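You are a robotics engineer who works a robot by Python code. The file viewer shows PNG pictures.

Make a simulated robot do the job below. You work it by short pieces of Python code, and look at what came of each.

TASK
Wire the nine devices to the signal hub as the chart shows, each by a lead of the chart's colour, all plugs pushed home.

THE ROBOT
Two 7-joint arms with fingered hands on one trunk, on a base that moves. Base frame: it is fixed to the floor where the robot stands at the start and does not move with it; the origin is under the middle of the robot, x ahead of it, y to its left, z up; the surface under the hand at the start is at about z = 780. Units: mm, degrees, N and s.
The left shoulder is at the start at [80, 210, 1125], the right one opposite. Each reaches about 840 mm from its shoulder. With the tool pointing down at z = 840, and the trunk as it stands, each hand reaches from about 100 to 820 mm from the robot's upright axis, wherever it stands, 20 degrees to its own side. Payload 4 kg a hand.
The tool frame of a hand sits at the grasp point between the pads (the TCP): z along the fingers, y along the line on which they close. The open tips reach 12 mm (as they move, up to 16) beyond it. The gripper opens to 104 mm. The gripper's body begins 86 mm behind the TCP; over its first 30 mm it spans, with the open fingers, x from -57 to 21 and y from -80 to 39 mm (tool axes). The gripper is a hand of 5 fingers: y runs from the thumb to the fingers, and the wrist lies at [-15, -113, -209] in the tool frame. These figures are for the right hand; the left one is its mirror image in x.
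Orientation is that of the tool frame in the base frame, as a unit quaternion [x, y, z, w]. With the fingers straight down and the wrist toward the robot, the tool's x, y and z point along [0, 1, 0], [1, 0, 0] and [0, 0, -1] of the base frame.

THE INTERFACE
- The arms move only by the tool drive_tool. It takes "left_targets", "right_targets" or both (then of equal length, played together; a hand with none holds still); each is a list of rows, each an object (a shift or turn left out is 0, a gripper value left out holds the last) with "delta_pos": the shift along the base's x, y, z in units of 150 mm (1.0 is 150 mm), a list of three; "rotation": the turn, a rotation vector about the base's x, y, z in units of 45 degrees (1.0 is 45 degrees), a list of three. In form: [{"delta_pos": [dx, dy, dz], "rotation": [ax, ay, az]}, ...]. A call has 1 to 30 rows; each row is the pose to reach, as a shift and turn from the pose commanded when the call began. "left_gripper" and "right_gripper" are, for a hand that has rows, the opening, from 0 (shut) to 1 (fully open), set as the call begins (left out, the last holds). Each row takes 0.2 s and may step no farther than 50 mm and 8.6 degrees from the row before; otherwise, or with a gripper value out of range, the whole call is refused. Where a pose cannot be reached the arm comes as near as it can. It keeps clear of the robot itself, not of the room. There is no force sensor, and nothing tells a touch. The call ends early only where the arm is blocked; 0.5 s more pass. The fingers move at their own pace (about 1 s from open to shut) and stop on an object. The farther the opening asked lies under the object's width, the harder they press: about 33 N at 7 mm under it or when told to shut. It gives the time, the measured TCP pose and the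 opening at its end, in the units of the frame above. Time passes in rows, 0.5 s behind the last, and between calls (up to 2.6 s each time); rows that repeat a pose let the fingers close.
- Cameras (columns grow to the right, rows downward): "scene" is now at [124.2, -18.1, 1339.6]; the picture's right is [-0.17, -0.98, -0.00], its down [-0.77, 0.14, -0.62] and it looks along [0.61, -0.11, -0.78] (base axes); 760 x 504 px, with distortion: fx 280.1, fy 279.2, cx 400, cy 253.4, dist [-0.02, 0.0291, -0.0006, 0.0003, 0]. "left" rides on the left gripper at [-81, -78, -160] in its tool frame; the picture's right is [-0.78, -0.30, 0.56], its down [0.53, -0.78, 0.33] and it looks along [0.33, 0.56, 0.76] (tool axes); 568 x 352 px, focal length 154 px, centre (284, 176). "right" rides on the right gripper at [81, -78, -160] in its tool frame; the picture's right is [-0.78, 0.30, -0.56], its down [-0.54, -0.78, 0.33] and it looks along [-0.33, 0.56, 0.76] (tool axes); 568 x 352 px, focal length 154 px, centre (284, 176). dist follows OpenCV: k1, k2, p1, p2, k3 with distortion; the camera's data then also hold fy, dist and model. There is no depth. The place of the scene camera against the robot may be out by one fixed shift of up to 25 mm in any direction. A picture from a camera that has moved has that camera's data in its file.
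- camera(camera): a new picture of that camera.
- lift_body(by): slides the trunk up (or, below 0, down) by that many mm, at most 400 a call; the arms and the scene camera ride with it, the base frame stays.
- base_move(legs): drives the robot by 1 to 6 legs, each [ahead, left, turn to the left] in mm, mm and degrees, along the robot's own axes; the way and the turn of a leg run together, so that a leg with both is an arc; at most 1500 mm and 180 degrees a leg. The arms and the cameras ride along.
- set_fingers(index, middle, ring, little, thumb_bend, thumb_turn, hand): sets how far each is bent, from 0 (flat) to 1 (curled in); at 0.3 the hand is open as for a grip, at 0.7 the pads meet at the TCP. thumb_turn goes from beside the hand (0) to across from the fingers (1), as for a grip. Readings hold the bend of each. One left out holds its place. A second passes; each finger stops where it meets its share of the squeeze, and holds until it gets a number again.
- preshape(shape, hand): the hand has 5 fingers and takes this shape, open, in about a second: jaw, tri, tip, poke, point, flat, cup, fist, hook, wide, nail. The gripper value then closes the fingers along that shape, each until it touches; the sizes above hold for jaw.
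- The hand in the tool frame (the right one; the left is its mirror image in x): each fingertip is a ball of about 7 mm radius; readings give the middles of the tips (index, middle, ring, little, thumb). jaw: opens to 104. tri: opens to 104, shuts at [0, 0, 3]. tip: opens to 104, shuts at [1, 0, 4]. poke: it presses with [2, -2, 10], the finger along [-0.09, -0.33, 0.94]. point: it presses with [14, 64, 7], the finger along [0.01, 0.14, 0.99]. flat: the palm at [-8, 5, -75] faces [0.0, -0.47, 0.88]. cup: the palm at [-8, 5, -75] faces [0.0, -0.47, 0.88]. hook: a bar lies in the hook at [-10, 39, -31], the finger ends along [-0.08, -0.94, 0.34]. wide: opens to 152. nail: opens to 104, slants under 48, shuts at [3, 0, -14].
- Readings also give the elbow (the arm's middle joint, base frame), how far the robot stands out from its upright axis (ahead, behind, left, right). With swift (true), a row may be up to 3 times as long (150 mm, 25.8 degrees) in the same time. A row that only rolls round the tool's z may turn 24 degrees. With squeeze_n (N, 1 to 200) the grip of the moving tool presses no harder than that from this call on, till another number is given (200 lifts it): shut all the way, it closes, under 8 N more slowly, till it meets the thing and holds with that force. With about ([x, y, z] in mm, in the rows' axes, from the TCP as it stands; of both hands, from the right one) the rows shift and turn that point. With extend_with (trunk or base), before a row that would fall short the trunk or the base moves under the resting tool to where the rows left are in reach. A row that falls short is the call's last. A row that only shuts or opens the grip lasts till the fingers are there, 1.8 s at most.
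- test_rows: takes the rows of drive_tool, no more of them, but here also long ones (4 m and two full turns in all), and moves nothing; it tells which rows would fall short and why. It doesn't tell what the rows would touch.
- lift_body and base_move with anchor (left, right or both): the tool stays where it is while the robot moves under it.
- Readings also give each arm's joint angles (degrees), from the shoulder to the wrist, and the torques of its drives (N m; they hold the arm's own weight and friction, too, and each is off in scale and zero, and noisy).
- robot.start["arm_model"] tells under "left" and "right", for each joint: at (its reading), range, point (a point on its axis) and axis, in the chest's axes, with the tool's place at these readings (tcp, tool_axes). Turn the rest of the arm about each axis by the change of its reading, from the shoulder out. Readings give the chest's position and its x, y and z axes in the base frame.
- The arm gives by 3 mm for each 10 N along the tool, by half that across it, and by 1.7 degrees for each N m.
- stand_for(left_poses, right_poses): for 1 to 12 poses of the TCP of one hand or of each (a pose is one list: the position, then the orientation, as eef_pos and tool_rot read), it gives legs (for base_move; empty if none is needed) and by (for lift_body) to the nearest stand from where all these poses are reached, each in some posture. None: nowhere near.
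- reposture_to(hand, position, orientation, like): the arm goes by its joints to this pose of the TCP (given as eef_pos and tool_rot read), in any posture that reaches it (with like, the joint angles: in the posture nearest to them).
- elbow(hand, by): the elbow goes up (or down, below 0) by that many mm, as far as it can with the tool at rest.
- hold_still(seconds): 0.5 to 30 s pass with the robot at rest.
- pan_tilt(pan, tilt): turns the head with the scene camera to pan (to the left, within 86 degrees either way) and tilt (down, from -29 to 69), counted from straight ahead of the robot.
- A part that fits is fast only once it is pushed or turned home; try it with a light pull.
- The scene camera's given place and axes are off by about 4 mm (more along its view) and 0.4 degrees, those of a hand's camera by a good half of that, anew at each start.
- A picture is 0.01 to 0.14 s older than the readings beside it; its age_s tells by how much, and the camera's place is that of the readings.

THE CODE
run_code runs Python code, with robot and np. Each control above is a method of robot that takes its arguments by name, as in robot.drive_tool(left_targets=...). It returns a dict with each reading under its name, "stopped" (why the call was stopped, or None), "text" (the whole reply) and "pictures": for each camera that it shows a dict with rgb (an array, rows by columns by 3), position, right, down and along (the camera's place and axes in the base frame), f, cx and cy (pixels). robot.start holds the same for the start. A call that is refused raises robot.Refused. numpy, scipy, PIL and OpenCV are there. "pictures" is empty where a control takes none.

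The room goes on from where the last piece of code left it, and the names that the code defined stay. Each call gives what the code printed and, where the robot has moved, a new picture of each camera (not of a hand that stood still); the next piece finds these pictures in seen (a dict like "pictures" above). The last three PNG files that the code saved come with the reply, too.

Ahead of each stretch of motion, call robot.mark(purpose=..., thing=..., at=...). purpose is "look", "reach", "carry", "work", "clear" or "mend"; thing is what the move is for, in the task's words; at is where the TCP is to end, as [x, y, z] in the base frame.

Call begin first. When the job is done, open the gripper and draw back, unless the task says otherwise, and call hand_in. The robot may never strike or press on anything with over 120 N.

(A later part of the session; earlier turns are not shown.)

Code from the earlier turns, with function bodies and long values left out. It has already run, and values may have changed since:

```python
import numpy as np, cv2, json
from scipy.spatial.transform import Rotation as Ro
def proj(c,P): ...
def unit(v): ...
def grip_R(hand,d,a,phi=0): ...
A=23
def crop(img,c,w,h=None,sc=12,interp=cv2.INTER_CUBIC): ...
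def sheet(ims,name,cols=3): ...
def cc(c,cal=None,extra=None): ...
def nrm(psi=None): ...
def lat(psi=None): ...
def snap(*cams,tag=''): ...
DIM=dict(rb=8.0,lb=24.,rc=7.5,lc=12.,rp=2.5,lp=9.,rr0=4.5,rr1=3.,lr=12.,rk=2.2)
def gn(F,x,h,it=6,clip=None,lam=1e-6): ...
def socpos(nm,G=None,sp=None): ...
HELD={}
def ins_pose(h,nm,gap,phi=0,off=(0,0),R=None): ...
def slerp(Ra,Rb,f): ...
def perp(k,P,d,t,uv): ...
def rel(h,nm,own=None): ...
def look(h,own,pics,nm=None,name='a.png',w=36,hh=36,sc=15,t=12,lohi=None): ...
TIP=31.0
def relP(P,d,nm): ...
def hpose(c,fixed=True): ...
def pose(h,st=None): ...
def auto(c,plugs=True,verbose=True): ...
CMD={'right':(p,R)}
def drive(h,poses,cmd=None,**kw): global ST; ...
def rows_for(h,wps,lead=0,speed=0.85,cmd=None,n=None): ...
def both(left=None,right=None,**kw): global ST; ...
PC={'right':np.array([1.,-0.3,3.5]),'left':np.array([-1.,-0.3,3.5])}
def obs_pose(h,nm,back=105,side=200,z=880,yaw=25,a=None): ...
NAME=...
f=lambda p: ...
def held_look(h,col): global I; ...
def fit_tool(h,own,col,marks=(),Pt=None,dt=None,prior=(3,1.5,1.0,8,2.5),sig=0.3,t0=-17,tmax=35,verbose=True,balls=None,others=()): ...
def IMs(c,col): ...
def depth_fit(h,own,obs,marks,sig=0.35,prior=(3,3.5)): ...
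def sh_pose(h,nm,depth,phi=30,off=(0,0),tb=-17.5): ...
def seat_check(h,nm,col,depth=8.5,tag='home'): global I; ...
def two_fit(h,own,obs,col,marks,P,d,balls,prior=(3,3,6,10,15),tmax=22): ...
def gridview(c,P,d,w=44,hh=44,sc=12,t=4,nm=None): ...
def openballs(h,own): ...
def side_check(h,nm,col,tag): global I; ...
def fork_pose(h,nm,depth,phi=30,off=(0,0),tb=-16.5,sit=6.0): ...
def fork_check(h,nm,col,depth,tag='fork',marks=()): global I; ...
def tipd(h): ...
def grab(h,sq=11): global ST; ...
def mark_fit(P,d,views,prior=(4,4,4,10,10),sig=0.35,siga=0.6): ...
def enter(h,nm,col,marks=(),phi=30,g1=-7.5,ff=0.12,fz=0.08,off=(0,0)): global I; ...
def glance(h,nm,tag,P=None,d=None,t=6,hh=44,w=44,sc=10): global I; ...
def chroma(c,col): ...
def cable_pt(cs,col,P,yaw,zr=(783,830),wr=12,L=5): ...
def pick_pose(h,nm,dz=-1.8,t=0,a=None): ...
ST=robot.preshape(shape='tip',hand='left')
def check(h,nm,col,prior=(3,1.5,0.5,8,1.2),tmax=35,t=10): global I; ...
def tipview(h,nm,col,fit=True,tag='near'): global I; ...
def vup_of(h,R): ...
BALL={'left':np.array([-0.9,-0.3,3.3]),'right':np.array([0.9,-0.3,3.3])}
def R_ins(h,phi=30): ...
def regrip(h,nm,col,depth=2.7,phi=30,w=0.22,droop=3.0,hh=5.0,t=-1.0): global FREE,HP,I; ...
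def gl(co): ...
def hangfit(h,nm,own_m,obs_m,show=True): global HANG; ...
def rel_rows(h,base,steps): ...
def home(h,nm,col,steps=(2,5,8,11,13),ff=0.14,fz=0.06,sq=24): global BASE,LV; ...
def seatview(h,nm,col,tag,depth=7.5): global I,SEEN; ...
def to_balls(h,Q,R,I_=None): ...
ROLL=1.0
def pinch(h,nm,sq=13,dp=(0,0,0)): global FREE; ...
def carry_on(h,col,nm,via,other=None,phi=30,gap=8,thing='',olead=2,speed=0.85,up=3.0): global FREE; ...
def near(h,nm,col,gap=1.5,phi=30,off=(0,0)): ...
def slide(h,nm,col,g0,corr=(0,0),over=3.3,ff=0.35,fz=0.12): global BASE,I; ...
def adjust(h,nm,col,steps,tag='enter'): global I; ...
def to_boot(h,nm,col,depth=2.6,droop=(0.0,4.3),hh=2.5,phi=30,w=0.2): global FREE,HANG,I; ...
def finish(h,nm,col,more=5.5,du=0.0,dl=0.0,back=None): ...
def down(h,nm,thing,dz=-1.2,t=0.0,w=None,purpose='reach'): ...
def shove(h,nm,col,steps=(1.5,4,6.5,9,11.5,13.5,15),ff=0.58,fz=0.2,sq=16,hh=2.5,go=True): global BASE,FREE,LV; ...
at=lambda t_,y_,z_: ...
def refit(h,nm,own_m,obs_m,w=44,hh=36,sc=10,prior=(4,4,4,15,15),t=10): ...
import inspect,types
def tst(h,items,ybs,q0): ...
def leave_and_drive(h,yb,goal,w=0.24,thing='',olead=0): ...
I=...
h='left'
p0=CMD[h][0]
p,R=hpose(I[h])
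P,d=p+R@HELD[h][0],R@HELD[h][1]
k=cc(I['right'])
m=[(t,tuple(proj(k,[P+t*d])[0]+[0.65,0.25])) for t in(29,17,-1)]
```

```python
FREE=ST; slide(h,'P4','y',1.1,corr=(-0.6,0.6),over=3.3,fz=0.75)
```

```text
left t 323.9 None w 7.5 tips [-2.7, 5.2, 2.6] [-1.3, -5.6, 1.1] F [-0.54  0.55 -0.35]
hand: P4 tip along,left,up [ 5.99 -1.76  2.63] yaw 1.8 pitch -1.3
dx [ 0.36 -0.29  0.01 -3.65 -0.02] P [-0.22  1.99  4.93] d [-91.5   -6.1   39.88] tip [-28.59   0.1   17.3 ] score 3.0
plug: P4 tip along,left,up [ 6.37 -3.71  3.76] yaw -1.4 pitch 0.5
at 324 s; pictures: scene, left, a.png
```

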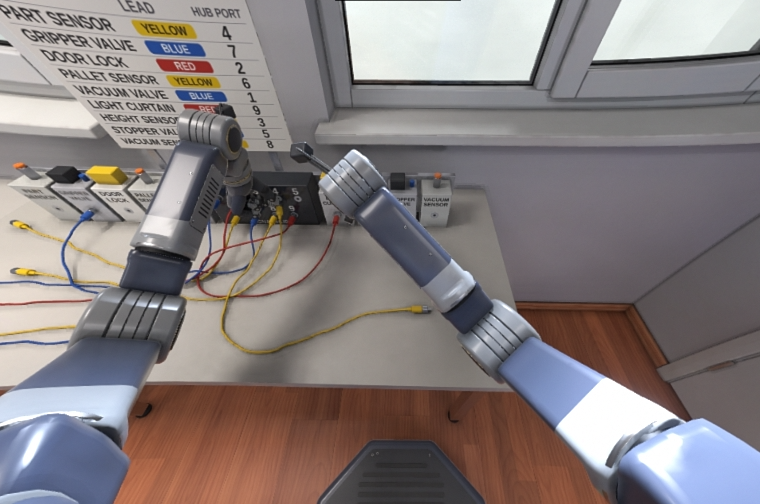

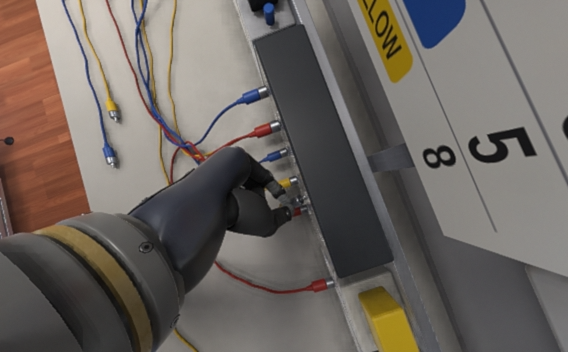

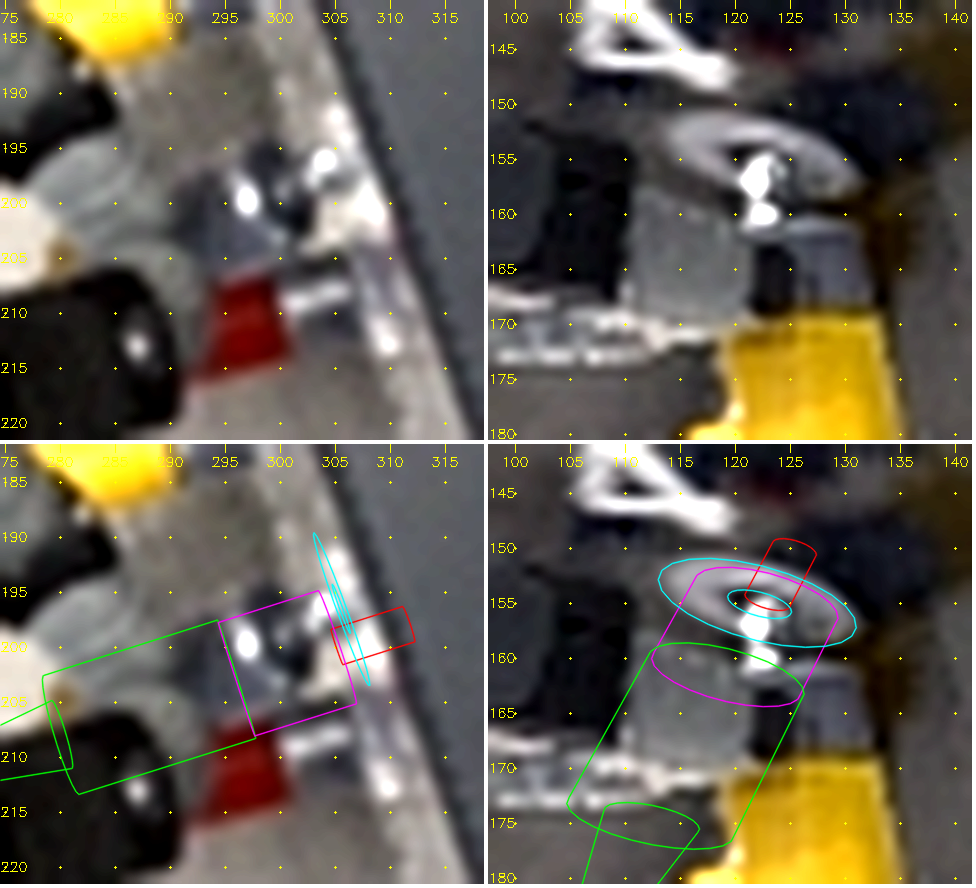

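```python
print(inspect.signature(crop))
I=snap('left','right','scene',tag='slipped P4')
for c in I.values(): auto(c,verbose=False)
sp=socpos('P4'); d0=unit(nrm()*np.cos(np.radians(35))+np.array([0,0,np.sin(np.radians(35))])); P0=sp-d0*30
sheet([gridview(I[c],P0,d0,nm='P4',sc=8,hh=64,w=56,t=0)[i] for i in(0,1) for c in('left','right','scene')],'a.png',3)
```

```text
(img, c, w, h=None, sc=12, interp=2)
at 324 s; pictures: a.png
```

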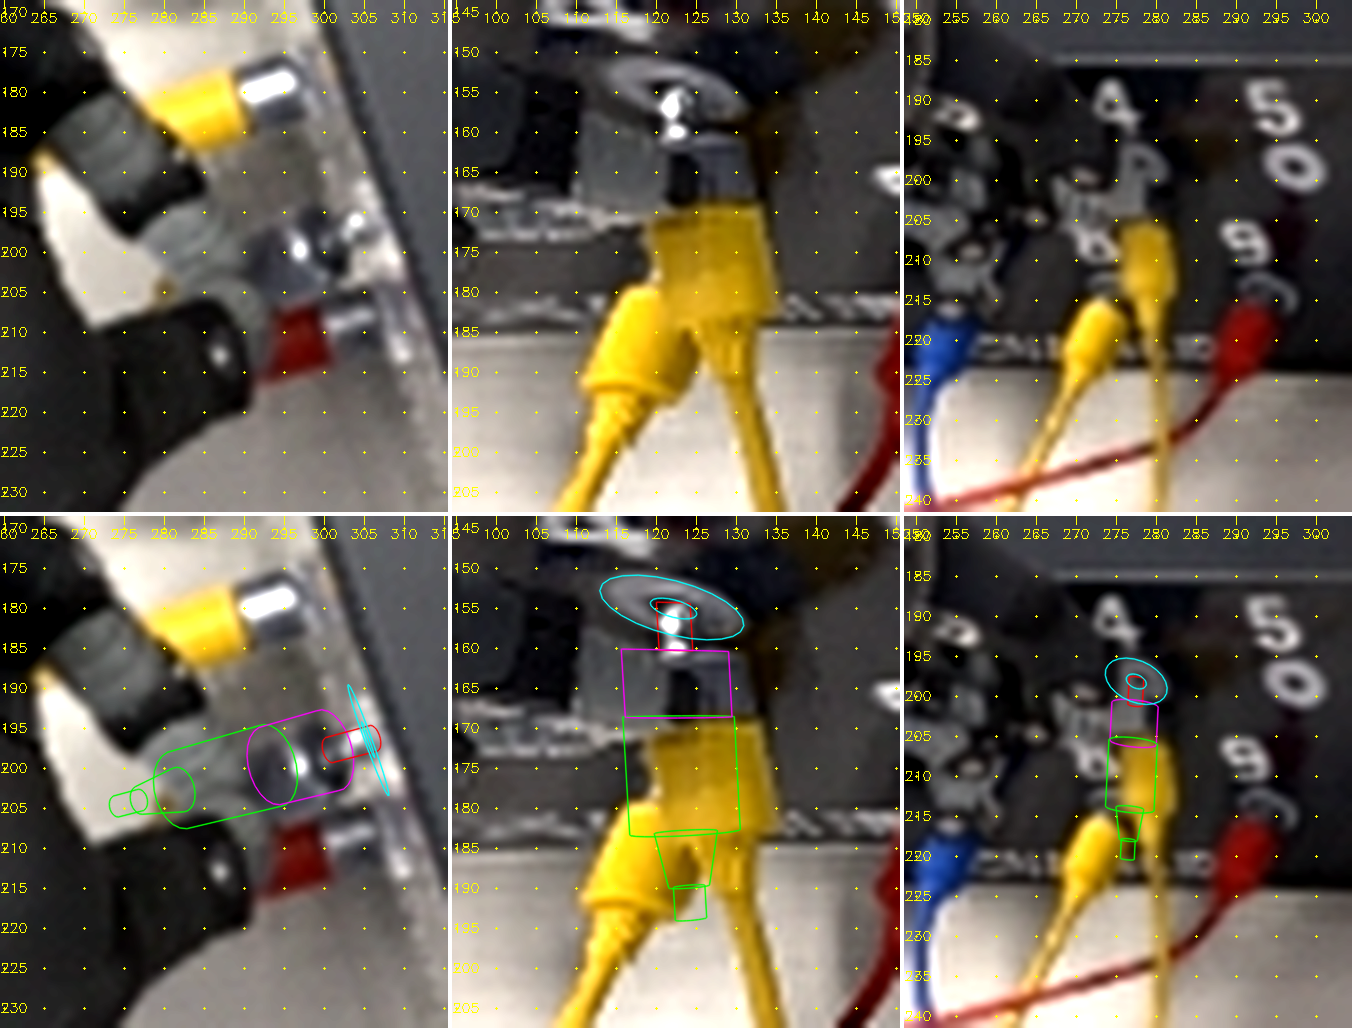

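```python
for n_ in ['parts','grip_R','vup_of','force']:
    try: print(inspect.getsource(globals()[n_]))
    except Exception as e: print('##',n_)
d0=unit(nrm()*np.cos(np.radians(48))+np.array([0,0,np.sin(np.radians(48))])); P0=sp-d0*30
P,d=mark_fit(P0,d0,[(I['right'],[(29,(123,156)),(11,(126,169.3),1),(-11,(128.2,183.2),1),(-18,(129.4,189.5))]),(I['scene'],[(10,(278.6,206)),(-9,(279.3,213)),(-19,(279.7,218))]),(I['left'],[(29,(304,196.3)),(17,(296.5,200.6))])],prior=(4,4,4,15,15))
relP(P,d,'P4'); HANG=(P,d)
sheet([gridview(I[c],P,d,nm='P4',sc=8,hh=64,w=56,t=0)[1] for c in('left','right','scene')],'a.png',3)
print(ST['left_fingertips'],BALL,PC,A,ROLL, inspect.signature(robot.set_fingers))
```

```text
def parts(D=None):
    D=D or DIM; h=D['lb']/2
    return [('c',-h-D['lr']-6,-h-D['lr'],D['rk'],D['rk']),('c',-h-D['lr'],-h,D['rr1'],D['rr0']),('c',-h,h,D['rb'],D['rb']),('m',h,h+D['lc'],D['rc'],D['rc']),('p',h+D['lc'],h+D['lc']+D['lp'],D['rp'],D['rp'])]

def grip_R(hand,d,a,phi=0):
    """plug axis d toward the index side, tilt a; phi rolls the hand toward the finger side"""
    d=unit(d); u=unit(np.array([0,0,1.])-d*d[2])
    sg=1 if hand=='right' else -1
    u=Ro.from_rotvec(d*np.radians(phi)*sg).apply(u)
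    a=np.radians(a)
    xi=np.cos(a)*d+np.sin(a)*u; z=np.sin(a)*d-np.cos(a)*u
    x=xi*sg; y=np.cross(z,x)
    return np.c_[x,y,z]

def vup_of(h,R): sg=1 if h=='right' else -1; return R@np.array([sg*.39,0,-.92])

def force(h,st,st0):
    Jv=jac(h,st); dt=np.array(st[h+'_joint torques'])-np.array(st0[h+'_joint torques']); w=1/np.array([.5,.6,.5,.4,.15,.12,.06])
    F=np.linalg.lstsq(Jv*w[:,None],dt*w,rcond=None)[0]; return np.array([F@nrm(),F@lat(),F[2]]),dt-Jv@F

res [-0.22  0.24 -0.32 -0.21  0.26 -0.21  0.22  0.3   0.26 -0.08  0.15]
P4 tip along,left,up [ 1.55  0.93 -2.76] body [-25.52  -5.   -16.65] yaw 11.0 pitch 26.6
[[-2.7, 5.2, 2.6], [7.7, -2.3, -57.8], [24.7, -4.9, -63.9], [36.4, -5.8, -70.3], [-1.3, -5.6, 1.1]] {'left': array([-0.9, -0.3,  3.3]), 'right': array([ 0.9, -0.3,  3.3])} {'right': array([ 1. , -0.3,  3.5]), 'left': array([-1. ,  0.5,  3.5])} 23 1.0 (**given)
at 324 s; pictures: a.png
```

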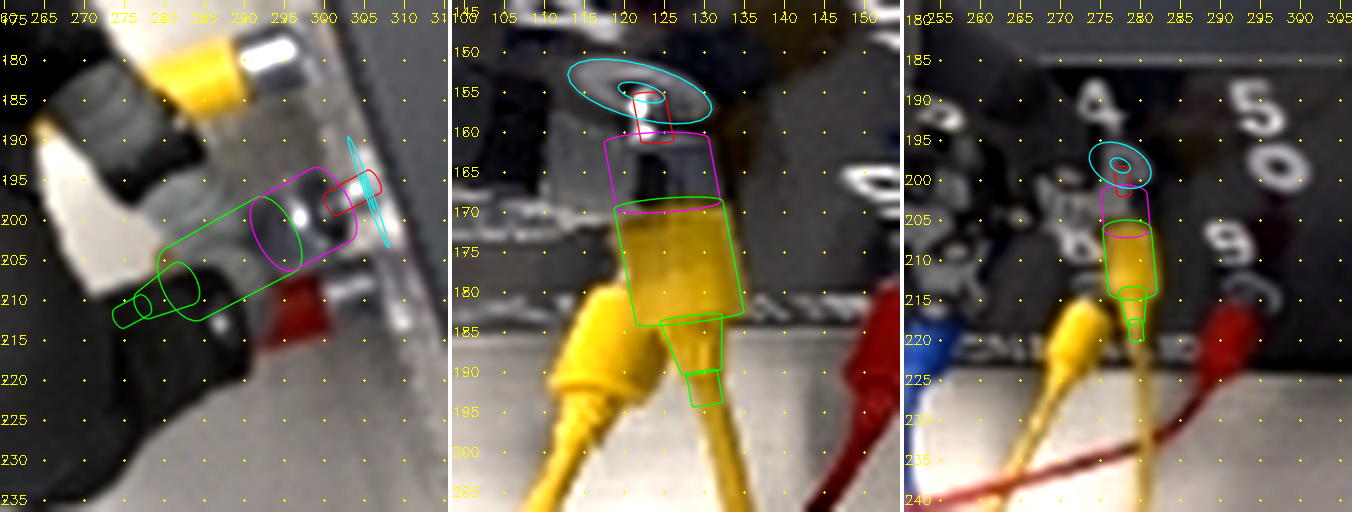

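```python
def pivot_fit(nm,P,d,views,sig=0.35,siga=0.6,drop=-0.3,sp_=0.4):
    """plug whose axis goes through the socket's mouth"""
    S_=socpos(nm)+[0,0,drop]; d0=unit(d); a=unit(np.cross([0,0,1.],d0)); b=np.cross(d0,a); KS=[(cc(c),m) for c,m in views]
    def un(x):
        d=unit(d0+a*np.tan(np.radians(x[1]))+b*np.tan(np.radians(x[2]))); return S_+a*x[3]+b*x[4]+d*(x[0]-TIP),d
    def F(x):
        P,d=un(x); o=[]
        for k,m in KS:
            for mk in m:
                t,uv=mk[:2]; o.append(perp(k,P,d,t,uv)/sig)
                if len(mk)>2: A_,B_=proj(k,[P+(t-1)*d,P+(t+1)*d]); o.append((np.array(uv)-(A_+B_)/2)@unit(B_-A_)/siga)
        return np.r_[o,(x-[1.5,0,0,0,0])/np.array([2,20,20,sp_,sp_])]
    x,f,C=gn(F,np.array([1.5,0,0,0,0.]),np.array(0.05)); print('res',np.round(f[:-5]*sig,2),'x',x); return un(x)
V=[(I['right'],[(29,(123,156)),(11,(126,169.3),1),(-11,(128.2,183.2),1),(-18,(129.4,189.5))]),(I['scene'],[(10,(278.6,206)),(-9,(279.3,213)),(-19,(279.7,218))]),(I['left'],[(29,(304,196.3)),(17,(296.5,200.6))])]
P,d=pivot_fit('P4',*HANG,V); relP(P,d,'P4')
sheet([gridview(I[c],P,d,nm='P4',sc=8,hh=64,w=56,t=0)[1] for c in('left','right','scene')],'a.png',3)
Rg=grip_R(h,d,23,30); print(np.degrees(Ro.from_matrix(Rg@CMD[h][1].T).as_rotvec()), DIM)
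p,R=hpose(I[h]); 
for i in(0,4):
    b=p+R@np.array(ST[h+'_fingertips'][i]); v=b-P; print('ball',i,'t',v@d,'dist',np.linalg.norm(v-d*(v@d)),(b-sp)@nrm(),(b-sp)@lat(),(b-sp)[2])
```

```text
res [ 0.31  0.52 -0.39 -0.17  0.3  -0.29  0.27  0.33  0.27 -0.71 -0.23] x [ 0.26 -0.86  3.61  0.04 -0.49]
P4 tip along,left,up [ 0.43  0.14 -0.61] body [-25.83  -5.14 -16.21] yaw 9.8 pitch 30.2
[  1.48 -30.88   9.17] {'rb': 7.0, 'lb': 21.0, 'rc': 6.7, 'lc': 12.0, 'rp': 2.1, 'lp': 8.5, 'rr0': 4.0, 'rr1': 2.6, 'lr': 10, 'rk': 2.0}
ball 0 t 13.642572681872942 dist 17.12947673555628 -23.372921470831887 1.4022823384207777 4.540772674436312
ball 4 t 13.953964322354246 dist 23.163874856394656 -24.86119405603938 -7.578058018939271 10.704256411584424
at 324 s; pictures: a.png
```

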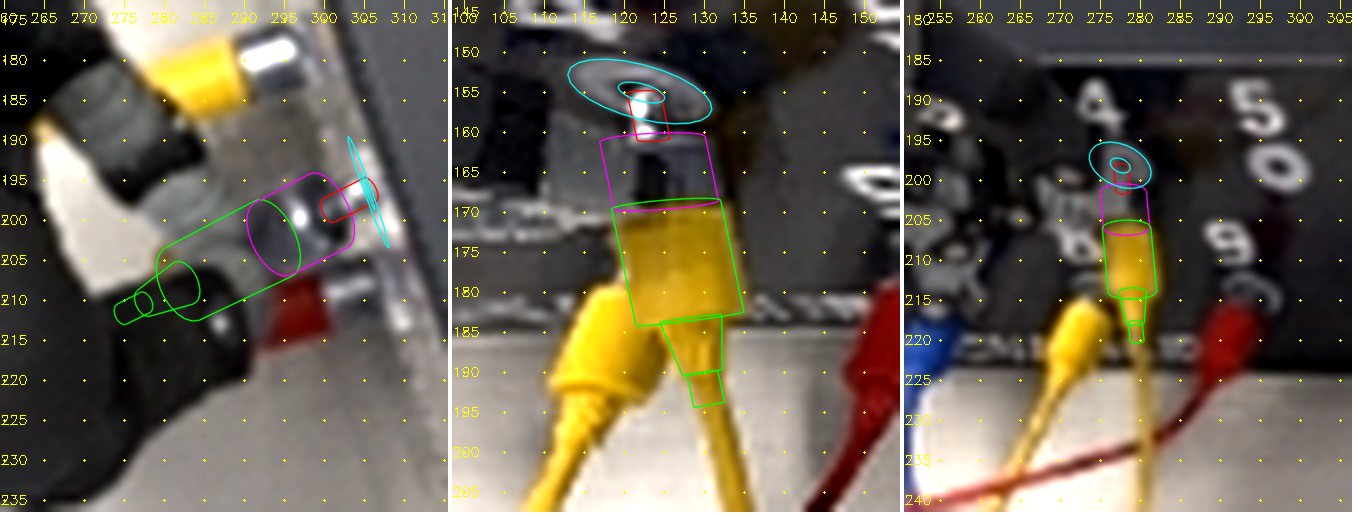

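```python
HANG=(P,d); Rg=grip_R(h,d,23,30); pg=P+d*(-1.0)-vup_of(h,Rg)*3.8-Rg@BALL[h]
pc,Rc=CMD[h]; mid=(pc+pg)/2+vup_of(h,Rg)*4-nrm()*3
rows=rows_for(h,[(pc-nrm()*1+[0,0,1],slerp(Rc,Rg,.2)),(mid,slerp(Rc,Rg,.75)),(pg,Rg)],lead=1,cmd=CMD[h],speed=0.6)
t=robot.test_rows(left_targets=rows)['text']; print(len(rows),t)
if t.startswith('every row'):
    robot.mark(purpose='mend',thing='yellow plug hanging at hub port 4',at=pg.round(1).tolist())
    both(left=rows,left_gripper=0.25); CMD[h]=(pg,Rg)
    I=snap('left','right','scene',tag='straddle P4')
    for c in I.values(): auto(c,verbose=False)
    p,R=hpose(I[h]); bm=p+R@BALL[h]; print('plug centre from balls: along',(P-bm)@d,'pinch',(P-bm)@R[:,1],'h',(P-bm)@vup_of(h,R), ST['left_fingertips'])
    sheet([gridview(I[c],P,d,nm='P4',sc=8,hh=64,w=56,t=0)[1] for c in('left','right','scene')],'a.png',3)
```

```text
11 every row is in reach
left fingertips at the last pose, as now bent (base frame): [[627.0, -690.0, 854.0], [574.0, -682.0, 879.0], [559.0, -686.0, 872.0], [547.0, -688.0, 867.0], [624.0, -702.0, 859.0]]
rows 11 t 326.9 None left [621.7, -695.8, 858.2] w 25.6 q [ 40.  39. -49.  84.   3. -69. 129.] el [ 165. -641.  888.]
plug centre from balls: along 0.606523005757959 pinch 1.20387957147718 h 3.658060440773696 [[0.3, 20.6, 4.7], [9.4, -4.6, -47.3], [24.9, -8.7, -55.2], [36.5, -9.3, -62.0], [-0.1, -20.9, 3.5]]
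at 327 s; pictures: scene, left, a.png
```

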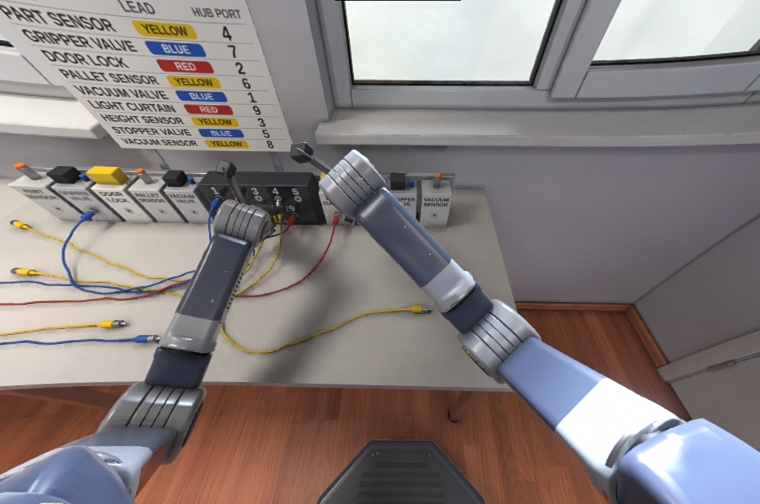

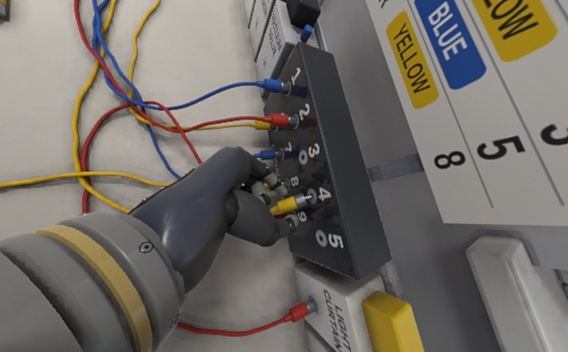

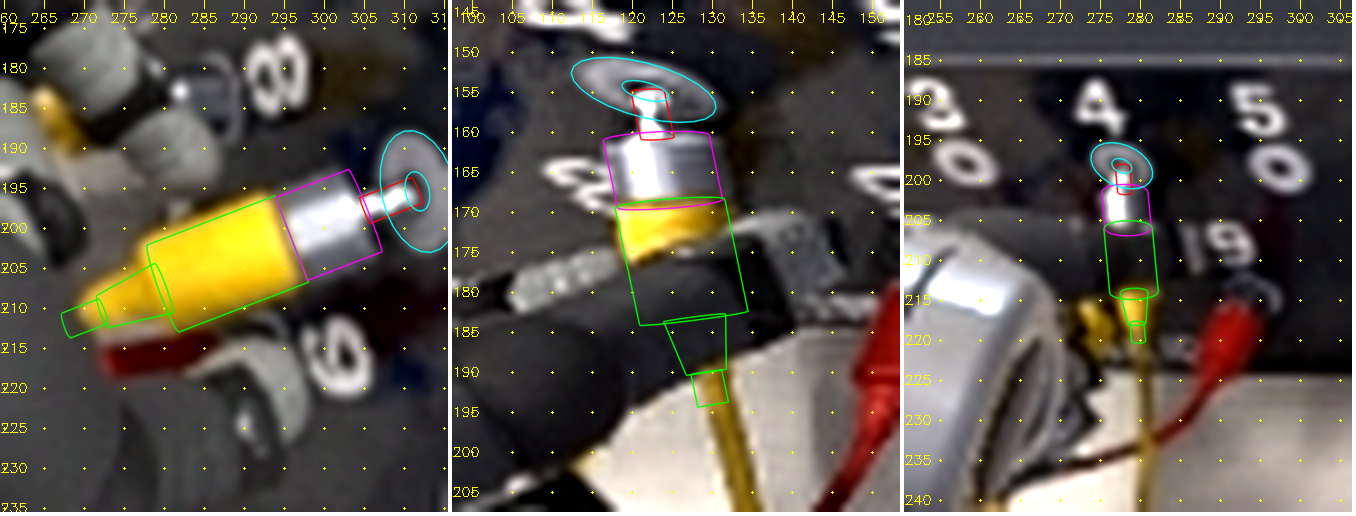

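```python
FREE=ST; pc,Rc=CMD[h]
drive(h,[(pc+Rc[:,1]*0.8,Rc)],cmd=CMD[h],left_gripper=0.0,squeeze_n=16); print(tipd(h))
I=snap('left','right',tag='deep P4')
for c in I.values(): auto(c,verbose=False)
p,R=hpose(I[h]); HELD[h]=(R.T@(P-p),R.T@d); HELD[h]=fit_tool(h,I[h],'y',prior=(2,1.5,0.4,6,1.0),tmax=30); rel(h,'P4',I[h]); look(h,I[h],[I[h],I['right']],'P4',w=46,hh=42,sc=11,t=10)
```

```text
left t 328.4 None w 10.8 tips [-0.8, 10.2, 3.8] [-0.1, -12.3, 2.2] F [-1.75 -0.96  1.06]
22.5
dx [-0.68  0.9  -0.05 -1.37 -0.19] P [-1.94  0.41  0.01] d [-92.07  -2.71  38.93] tip [-30.48  -0.43  12.08] score 7.9
P4 tip along,left,up [-0.06  0.1  -1.14] yaw 8.5 pitch 30.7
at 328 s; pictures: scene, left, a.png
```

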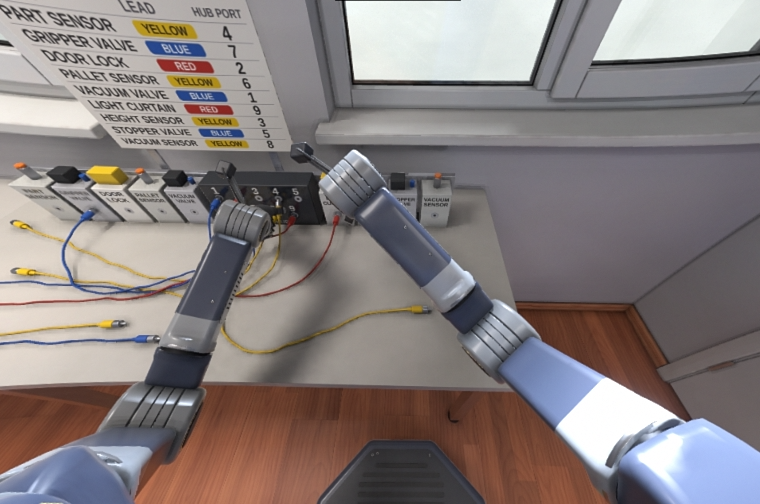

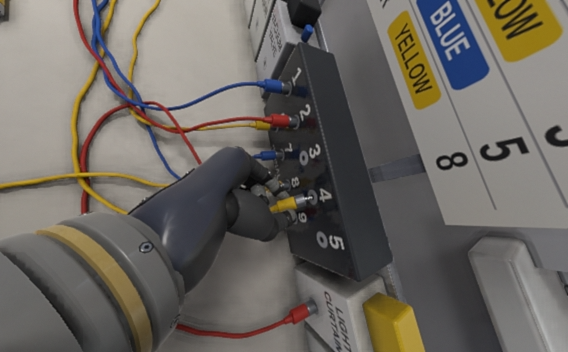

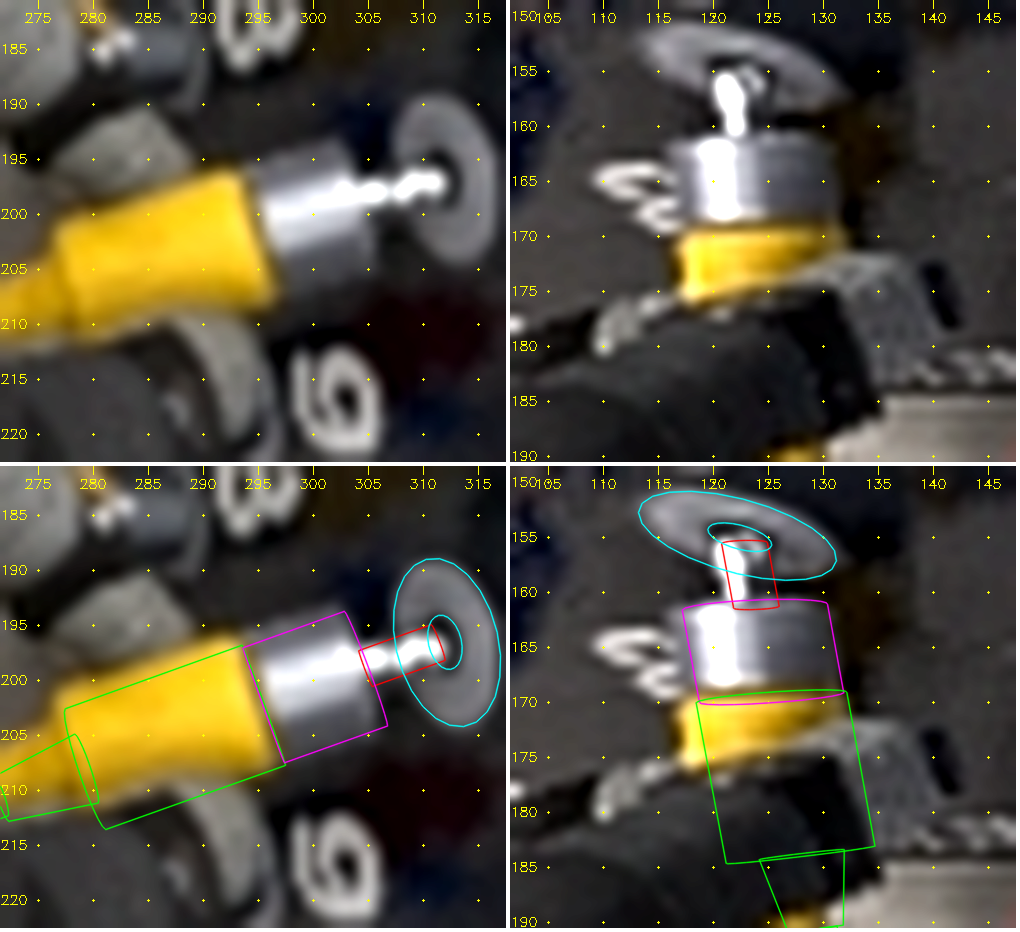

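```python
refit(h,'P4',[(29,(309.5,197.3)),(17,(300,200.3)),(9,(293.6,202.3)),(-10,(278.2,205.8))],[(29,(122.6,157)),(17,(123.5,165)),(9,(124.3,171)),(-17,(127.7,189.7))])
p,R=hpose(I[h]); pc,Rc=CMD[h]; print('cmd-pose',pc-pose(h)[0], 'fixed-pose',p-pose(h)[0])
```

```text
res [-0.28  0.13  0.39 -0.27  0.24 -0.12 -0.27  0.16]
HELD [-2.27  2.21 -0.2 ] [-93.14 -13.29  33.89]
P4 tip along,left,up [-1.22 -0.49  0.89] body [-26.16  -2.69 -17.4 ] yaw 4.1 pitch 36.1
cmd-pose [-0.31  0.33 -0.84] fixed-pose [0. 0. 0.]
at 328 s; pictures: a.png
```

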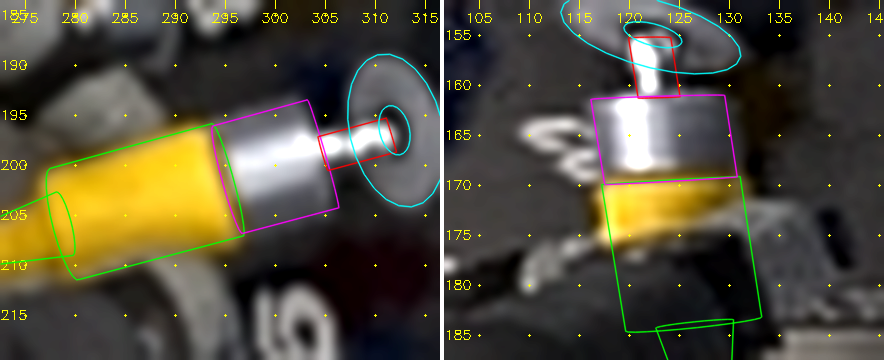

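```python
HELD[h]=(np.array([-2.1,1.7,-0.1]),unit(np.array([-0.925,-0.095,0.37])))
p0,R0_=pose(h); p1,R1=ins_pose(h,'P4',2.5,30,off=(0.2,0.3)); tt_=HELD[h][0]+HELD[h][1]*TIP; t0=p0+R0_@tt_; t1=p1+R1@tt_
ps=[]
for f,g in[(0.04,0.6),(0.17,1),(0.35,1),(0.55,1),(0.75,1),(0.9,1),(0.98,1),(1,1)]:
    Rr=slerp(R0_,R1,f); ps.append((t0+(t1-t0)*g-Rr@tt_,Rr))
robot.mark(purpose='mend',thing='yellow plug into hub port 4',at=p1.round(1).tolist())
drive(h,ps); FREE=ST; tipview(h,'P4','y')
```

```text
left t 330.3 None w 8.4 tips [-0.6, 11.2, 3.7] [-0.7, -12.9, 3.3] F [-2.43 -0.13  1.9 ]
hand: P4 tip along,left,up [-2.48  0.54 -1.2 ] yaw -0.0 pitch 0.2
dx [ 0.59 -0.56 -0.07  1.26  0.02] P [-2.57  1.09  0.16] d [-92.61  -7.31  37.01] tip [-31.28  -1.18  11.63] score 6.5
plug: P4 tip along,left,up [-1.9   0.62 -1.31] yaw 1.1 pitch -0.4
at 330 s; pictures: scene, left, a.png
```

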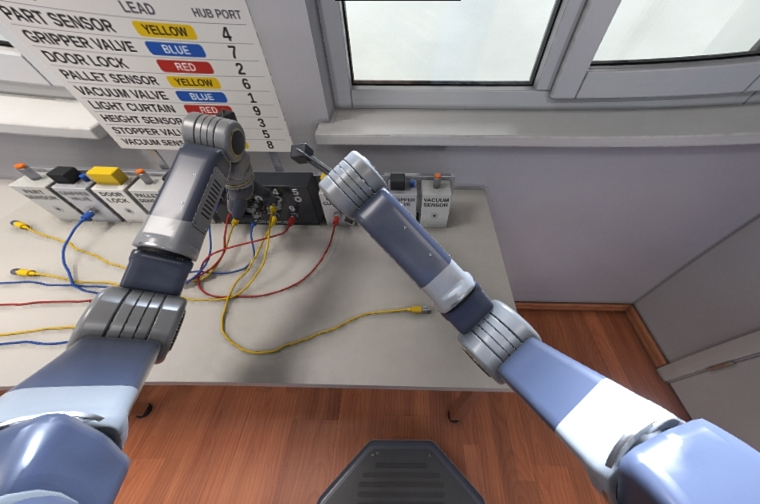

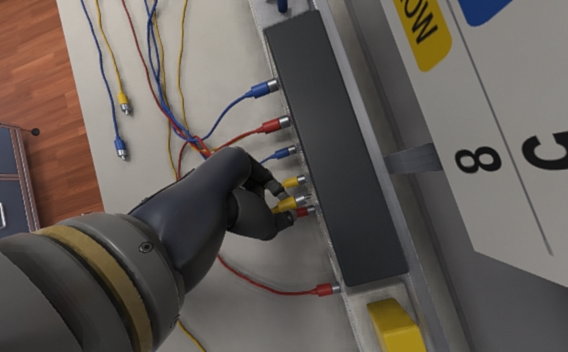

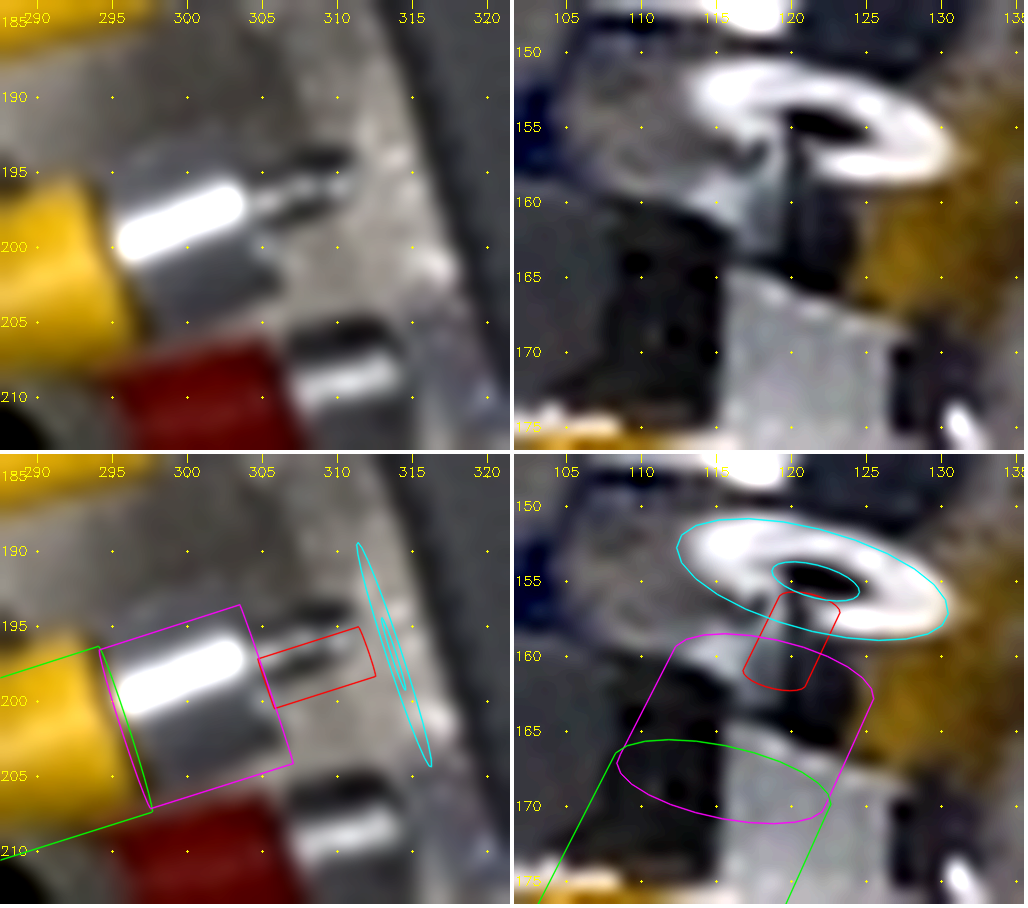

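```python
refit(h,'P4',[(29,(309.3,195.3)),(23,(305,197.2)),(17,(300,199.2)),(9,(293.3,202.0))],[(29,(118.9,157)),(17,(115.6,164.5))],w=50,hh=46,t=8,prior=(2,4,4,6,4))
```

```text
res [-0.12  0.03  0.01  0.09  0.09 -0.09]
HELD [-2.92  0.95 -0.76] [-93.19   0.39  36.28]
P4 tip along,left,up [-2.04  3.2  -1.34] body [-32.89   0.42  -0.15] yaw 5.2 pitch -2.2
at 330 s; pictures: a.png
```

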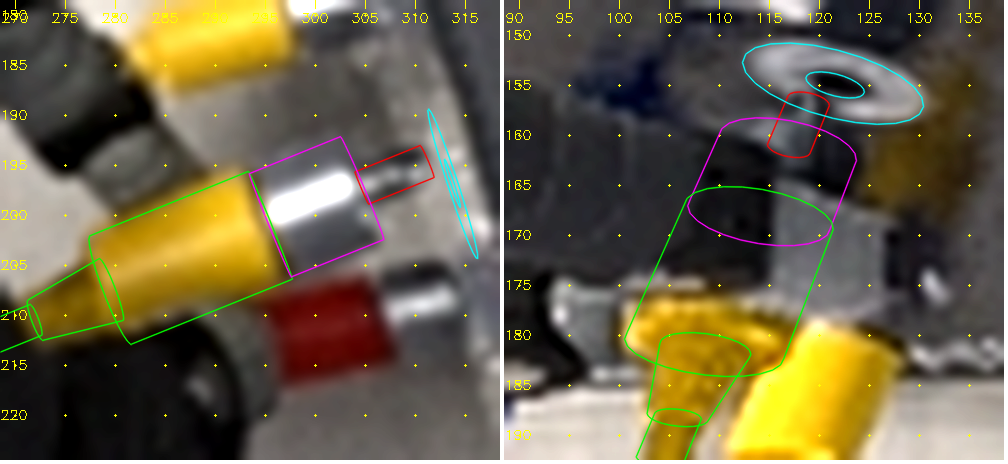

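```python
def realign(h,nm,col,gap=1.0,off=(0,0.2),phi=30,fit=False):
    p,R=hpose(I[h]); p1,R1=ins_pose(h,nm,gap,phi,off=off); pc,Rc=CMD[h]; dR=R1@R.T
    drive(h,[(pc+(p1-p)*0.6,slerp(Rc,dR@Rc,.6)),(pc+(p1-p),dR@Rc)],cmd=CMD[h]); tipview(h,nm,col,fit=fit)
realign(h,'P4','y',gap=1.0,off=(0.2,0.2))
```

```text
left t 331.1 None w 8.4 tips [-0.6, 11.2, 3.7] [-0.7, -12.9, 3.3] F [ 0.59 -0.39  0.19]
hand: P4 tip along,left,up [-0.65 -0.84 -0.42] yaw -0.2 pitch -0.0
at 331 s; pictures: scene, left, a.png
```

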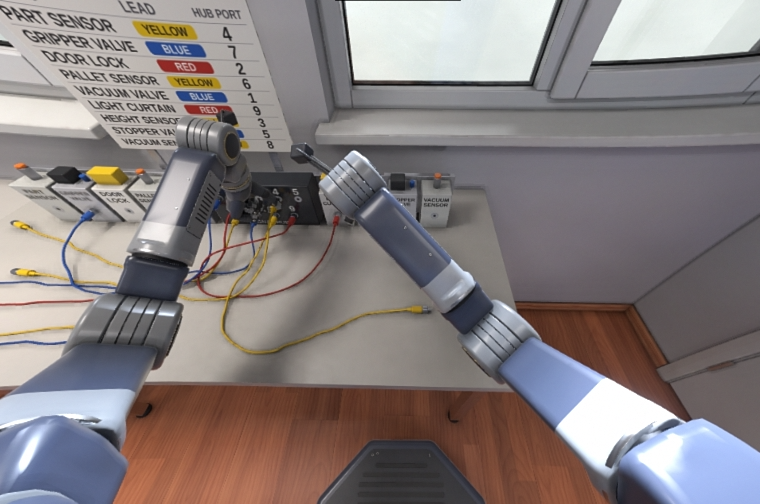

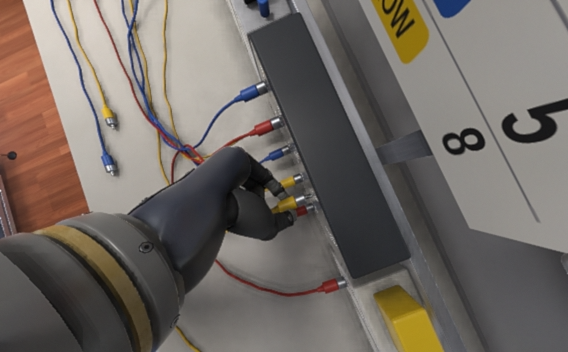

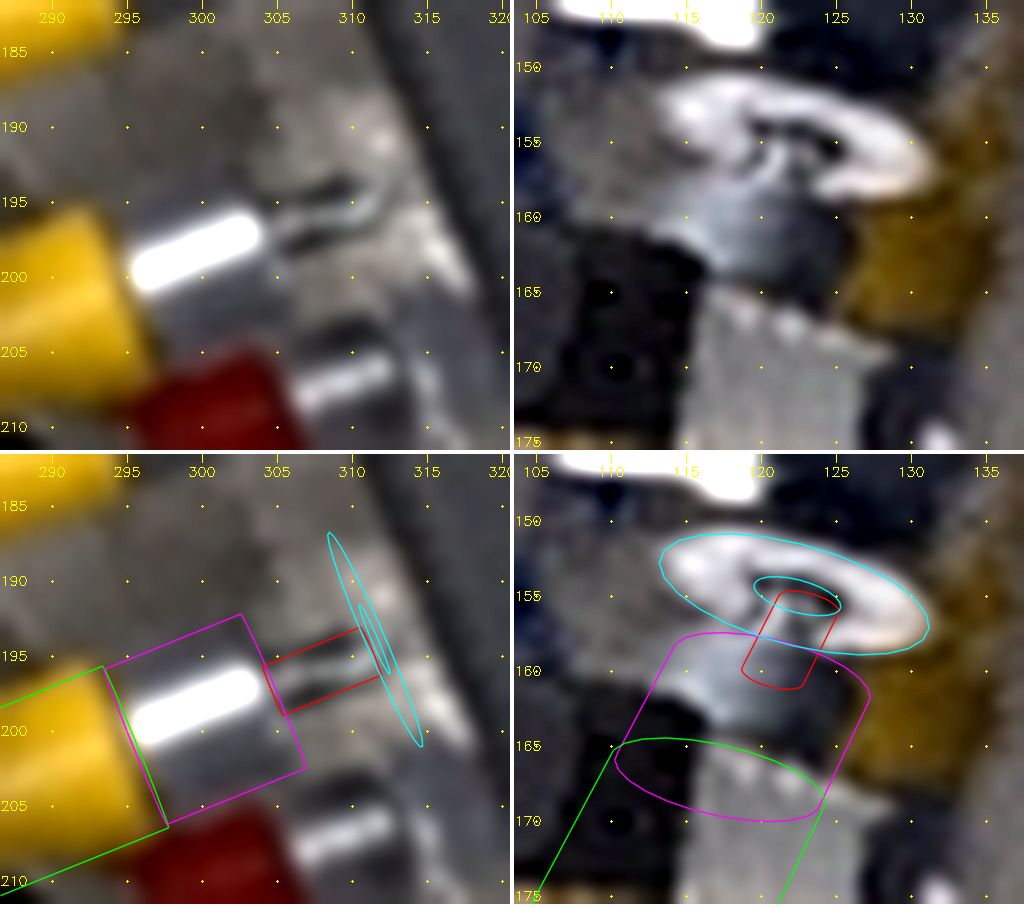

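```python
FREE=ST; robot.mark(purpose='work',thing='plug into '+NAME['P4'],at=(CMD[h][0]+nrm()*9).round(1).tolist())
drive(h,rel_rows(h,CMD[h],[(0.3,0.2,-0.4),(2,0.1,-0.4),(3.6,-0.1,-0.3),(5,-0.6,-0.1)]),cmd=CMD[h],left_gripper=0.0,squeeze_n=20); print(tipd(h)); seatview(h,'P4','y','push',3.0)
```

```text
left t 332.3 None w 10.4 tips [-0.9, 10.3, 3.9] [-0.6, -12.5, 1.5] F [ 1.94 -1.06  1.81]
22.8
P4 tip along,left,up [ 1.76  0.46 -0.23] body [-29.24   0.65  -0.34] yaw -0.3 pitch 0.2
balls mid [-28.9  -3.6  -3.1]
at 332 s; pictures: scene, left, a.png
```

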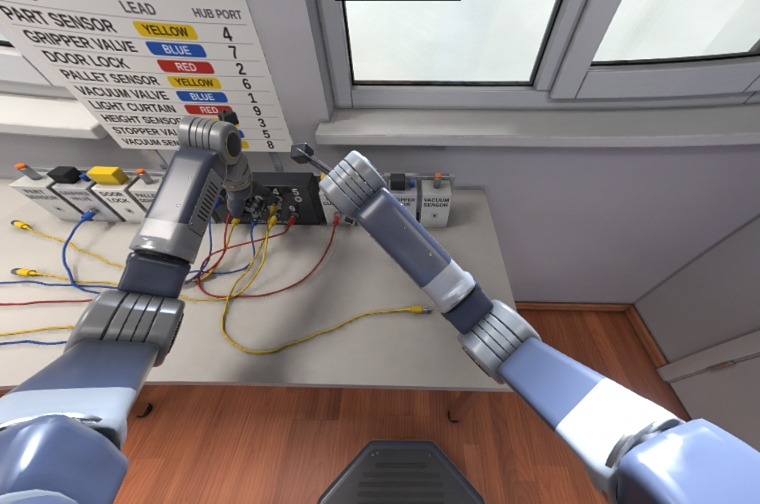

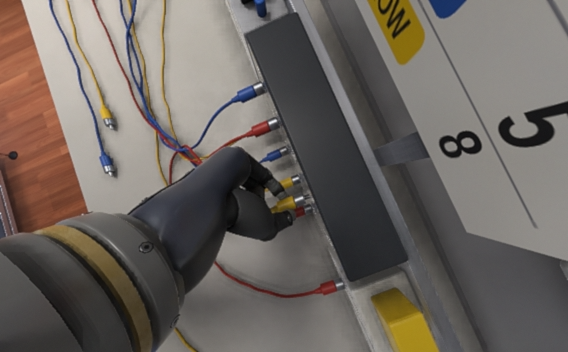

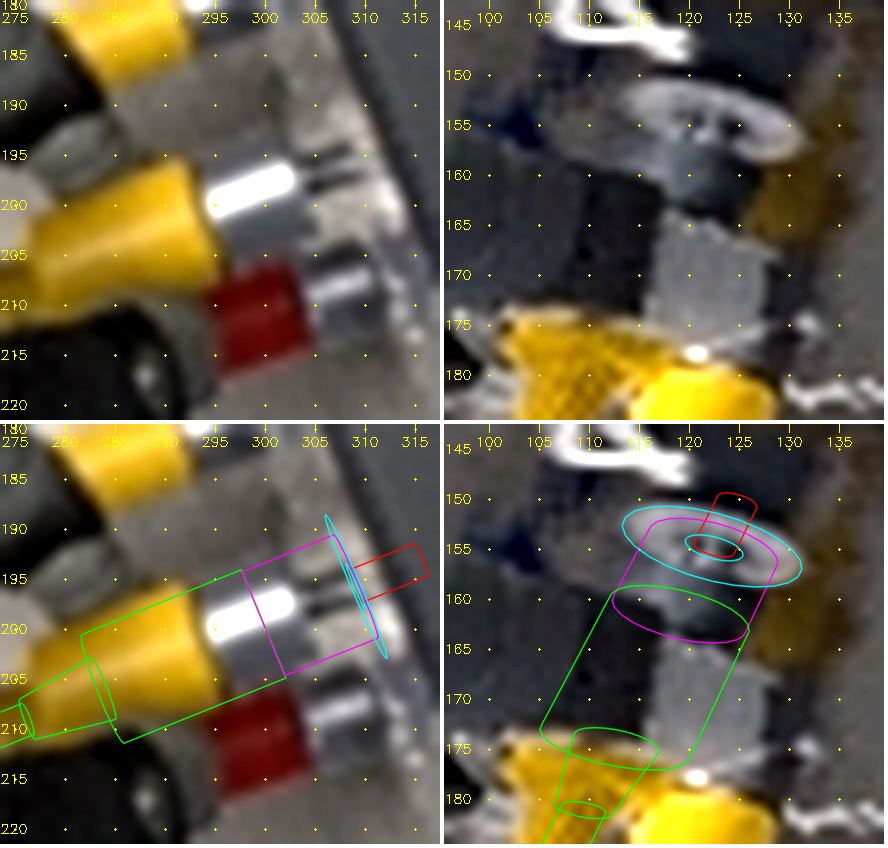

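```python
def thrust(h,nm,col,tot=11,ff=0.33,fz=0.22,dl=0,du=0,depth=6.5,sq=None):
    sg=1 if h=='right' else -1; n=int(np.ceil(tot/2.3)); ss=np.linspace(0,tot,n+1)[1:]
    robot.mark(purpose='work',thing='plug home in '+NAME[nm],at=(CMD[h][0]+nrm()*6).round(1).tolist())
    kw={h+'_gripper':0.0,'squeeze_n':sq} if sq else {}
    drive(h,rel_rows(h,CMD[h],[(s,sg*ff*min(s,8.5)+dl*min(1,s/3),fz*min(s,8.5)+du*min(1,s/3)) for s in ss]),cmd=CMD[h],**kw); print('tipd',round(tipd(h),1)); seatview(h,nm,col,'push',depth)
thrust(h,'P4','y',tot=10.5)
```

```text
left t 333.8 None w 8.7 tips [-2.1, 10.9, 4.9] [0.3, -10.9, 2.0] F [ 6.45 -3.87  5.91]
tipd 21.8
P4 tip along,left,up [ 7.99 -2.1   1.06] body [-22.98  -0.99   0.46] yaw -2.0 pitch 1.1
balls mid [-21.9  -5.8  -4.2]
at 334 s; pictures: scene, left, a.png
```

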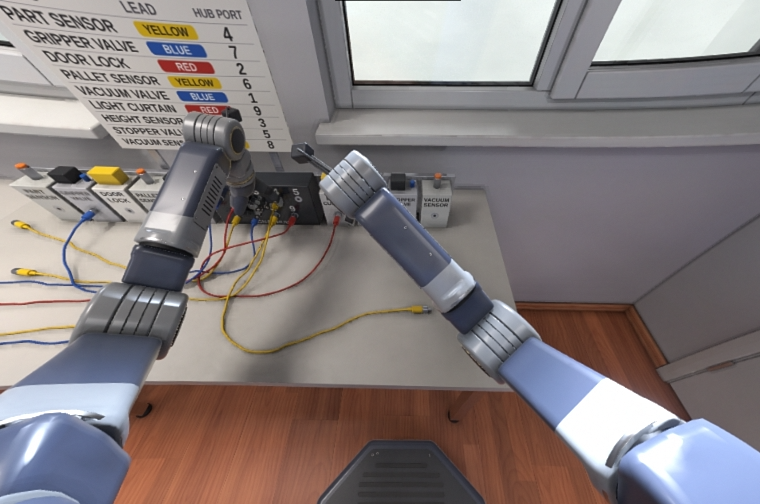

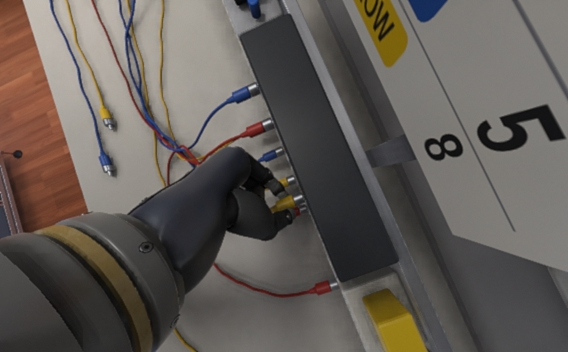

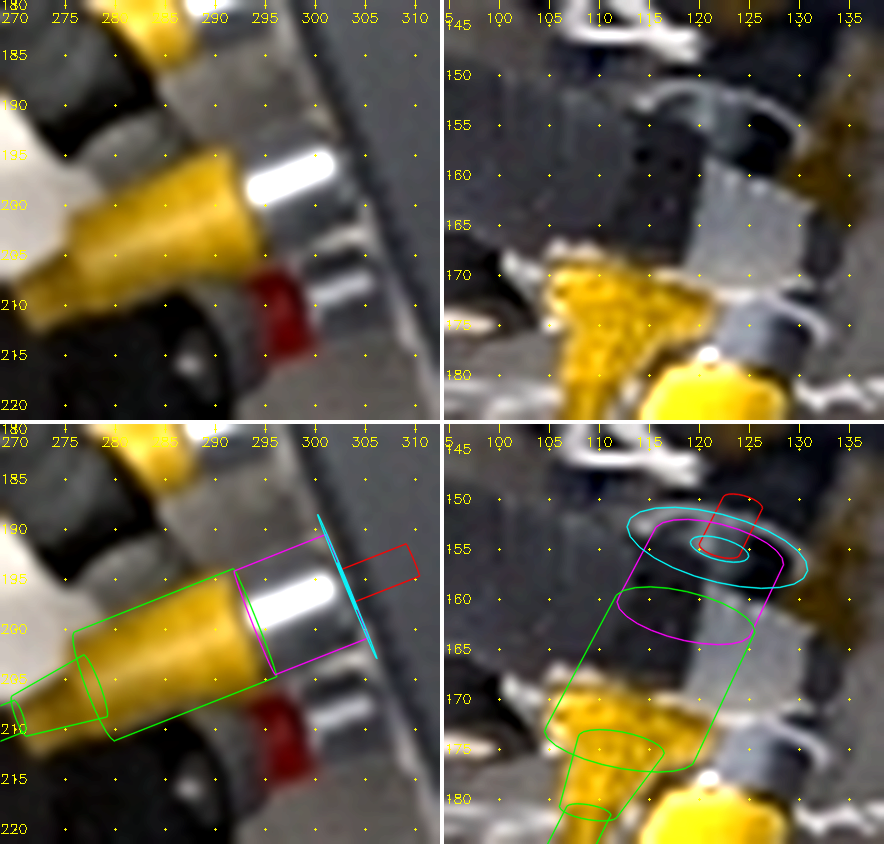

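```python
finish(h,'P4','y',more=6.0,dl=1.2,du=-0.6,back=8); print(tipd(h))
```

```text
left t 335.2 None w 8.5 tips [-1.9, 10.3, 4.1] [-2.0, -10.6, 2.4] F [-5.18  0.99  3.36]
P4 tip along,left,up [ 6.23  0.19 -0.17] body [-24.77  -0.19   0.07] yaw 0.7 pitch -0.5
balls mid [-22.8  -5.8  -4. ]
20.9
at 335 s; pictures: scene, a.png
```

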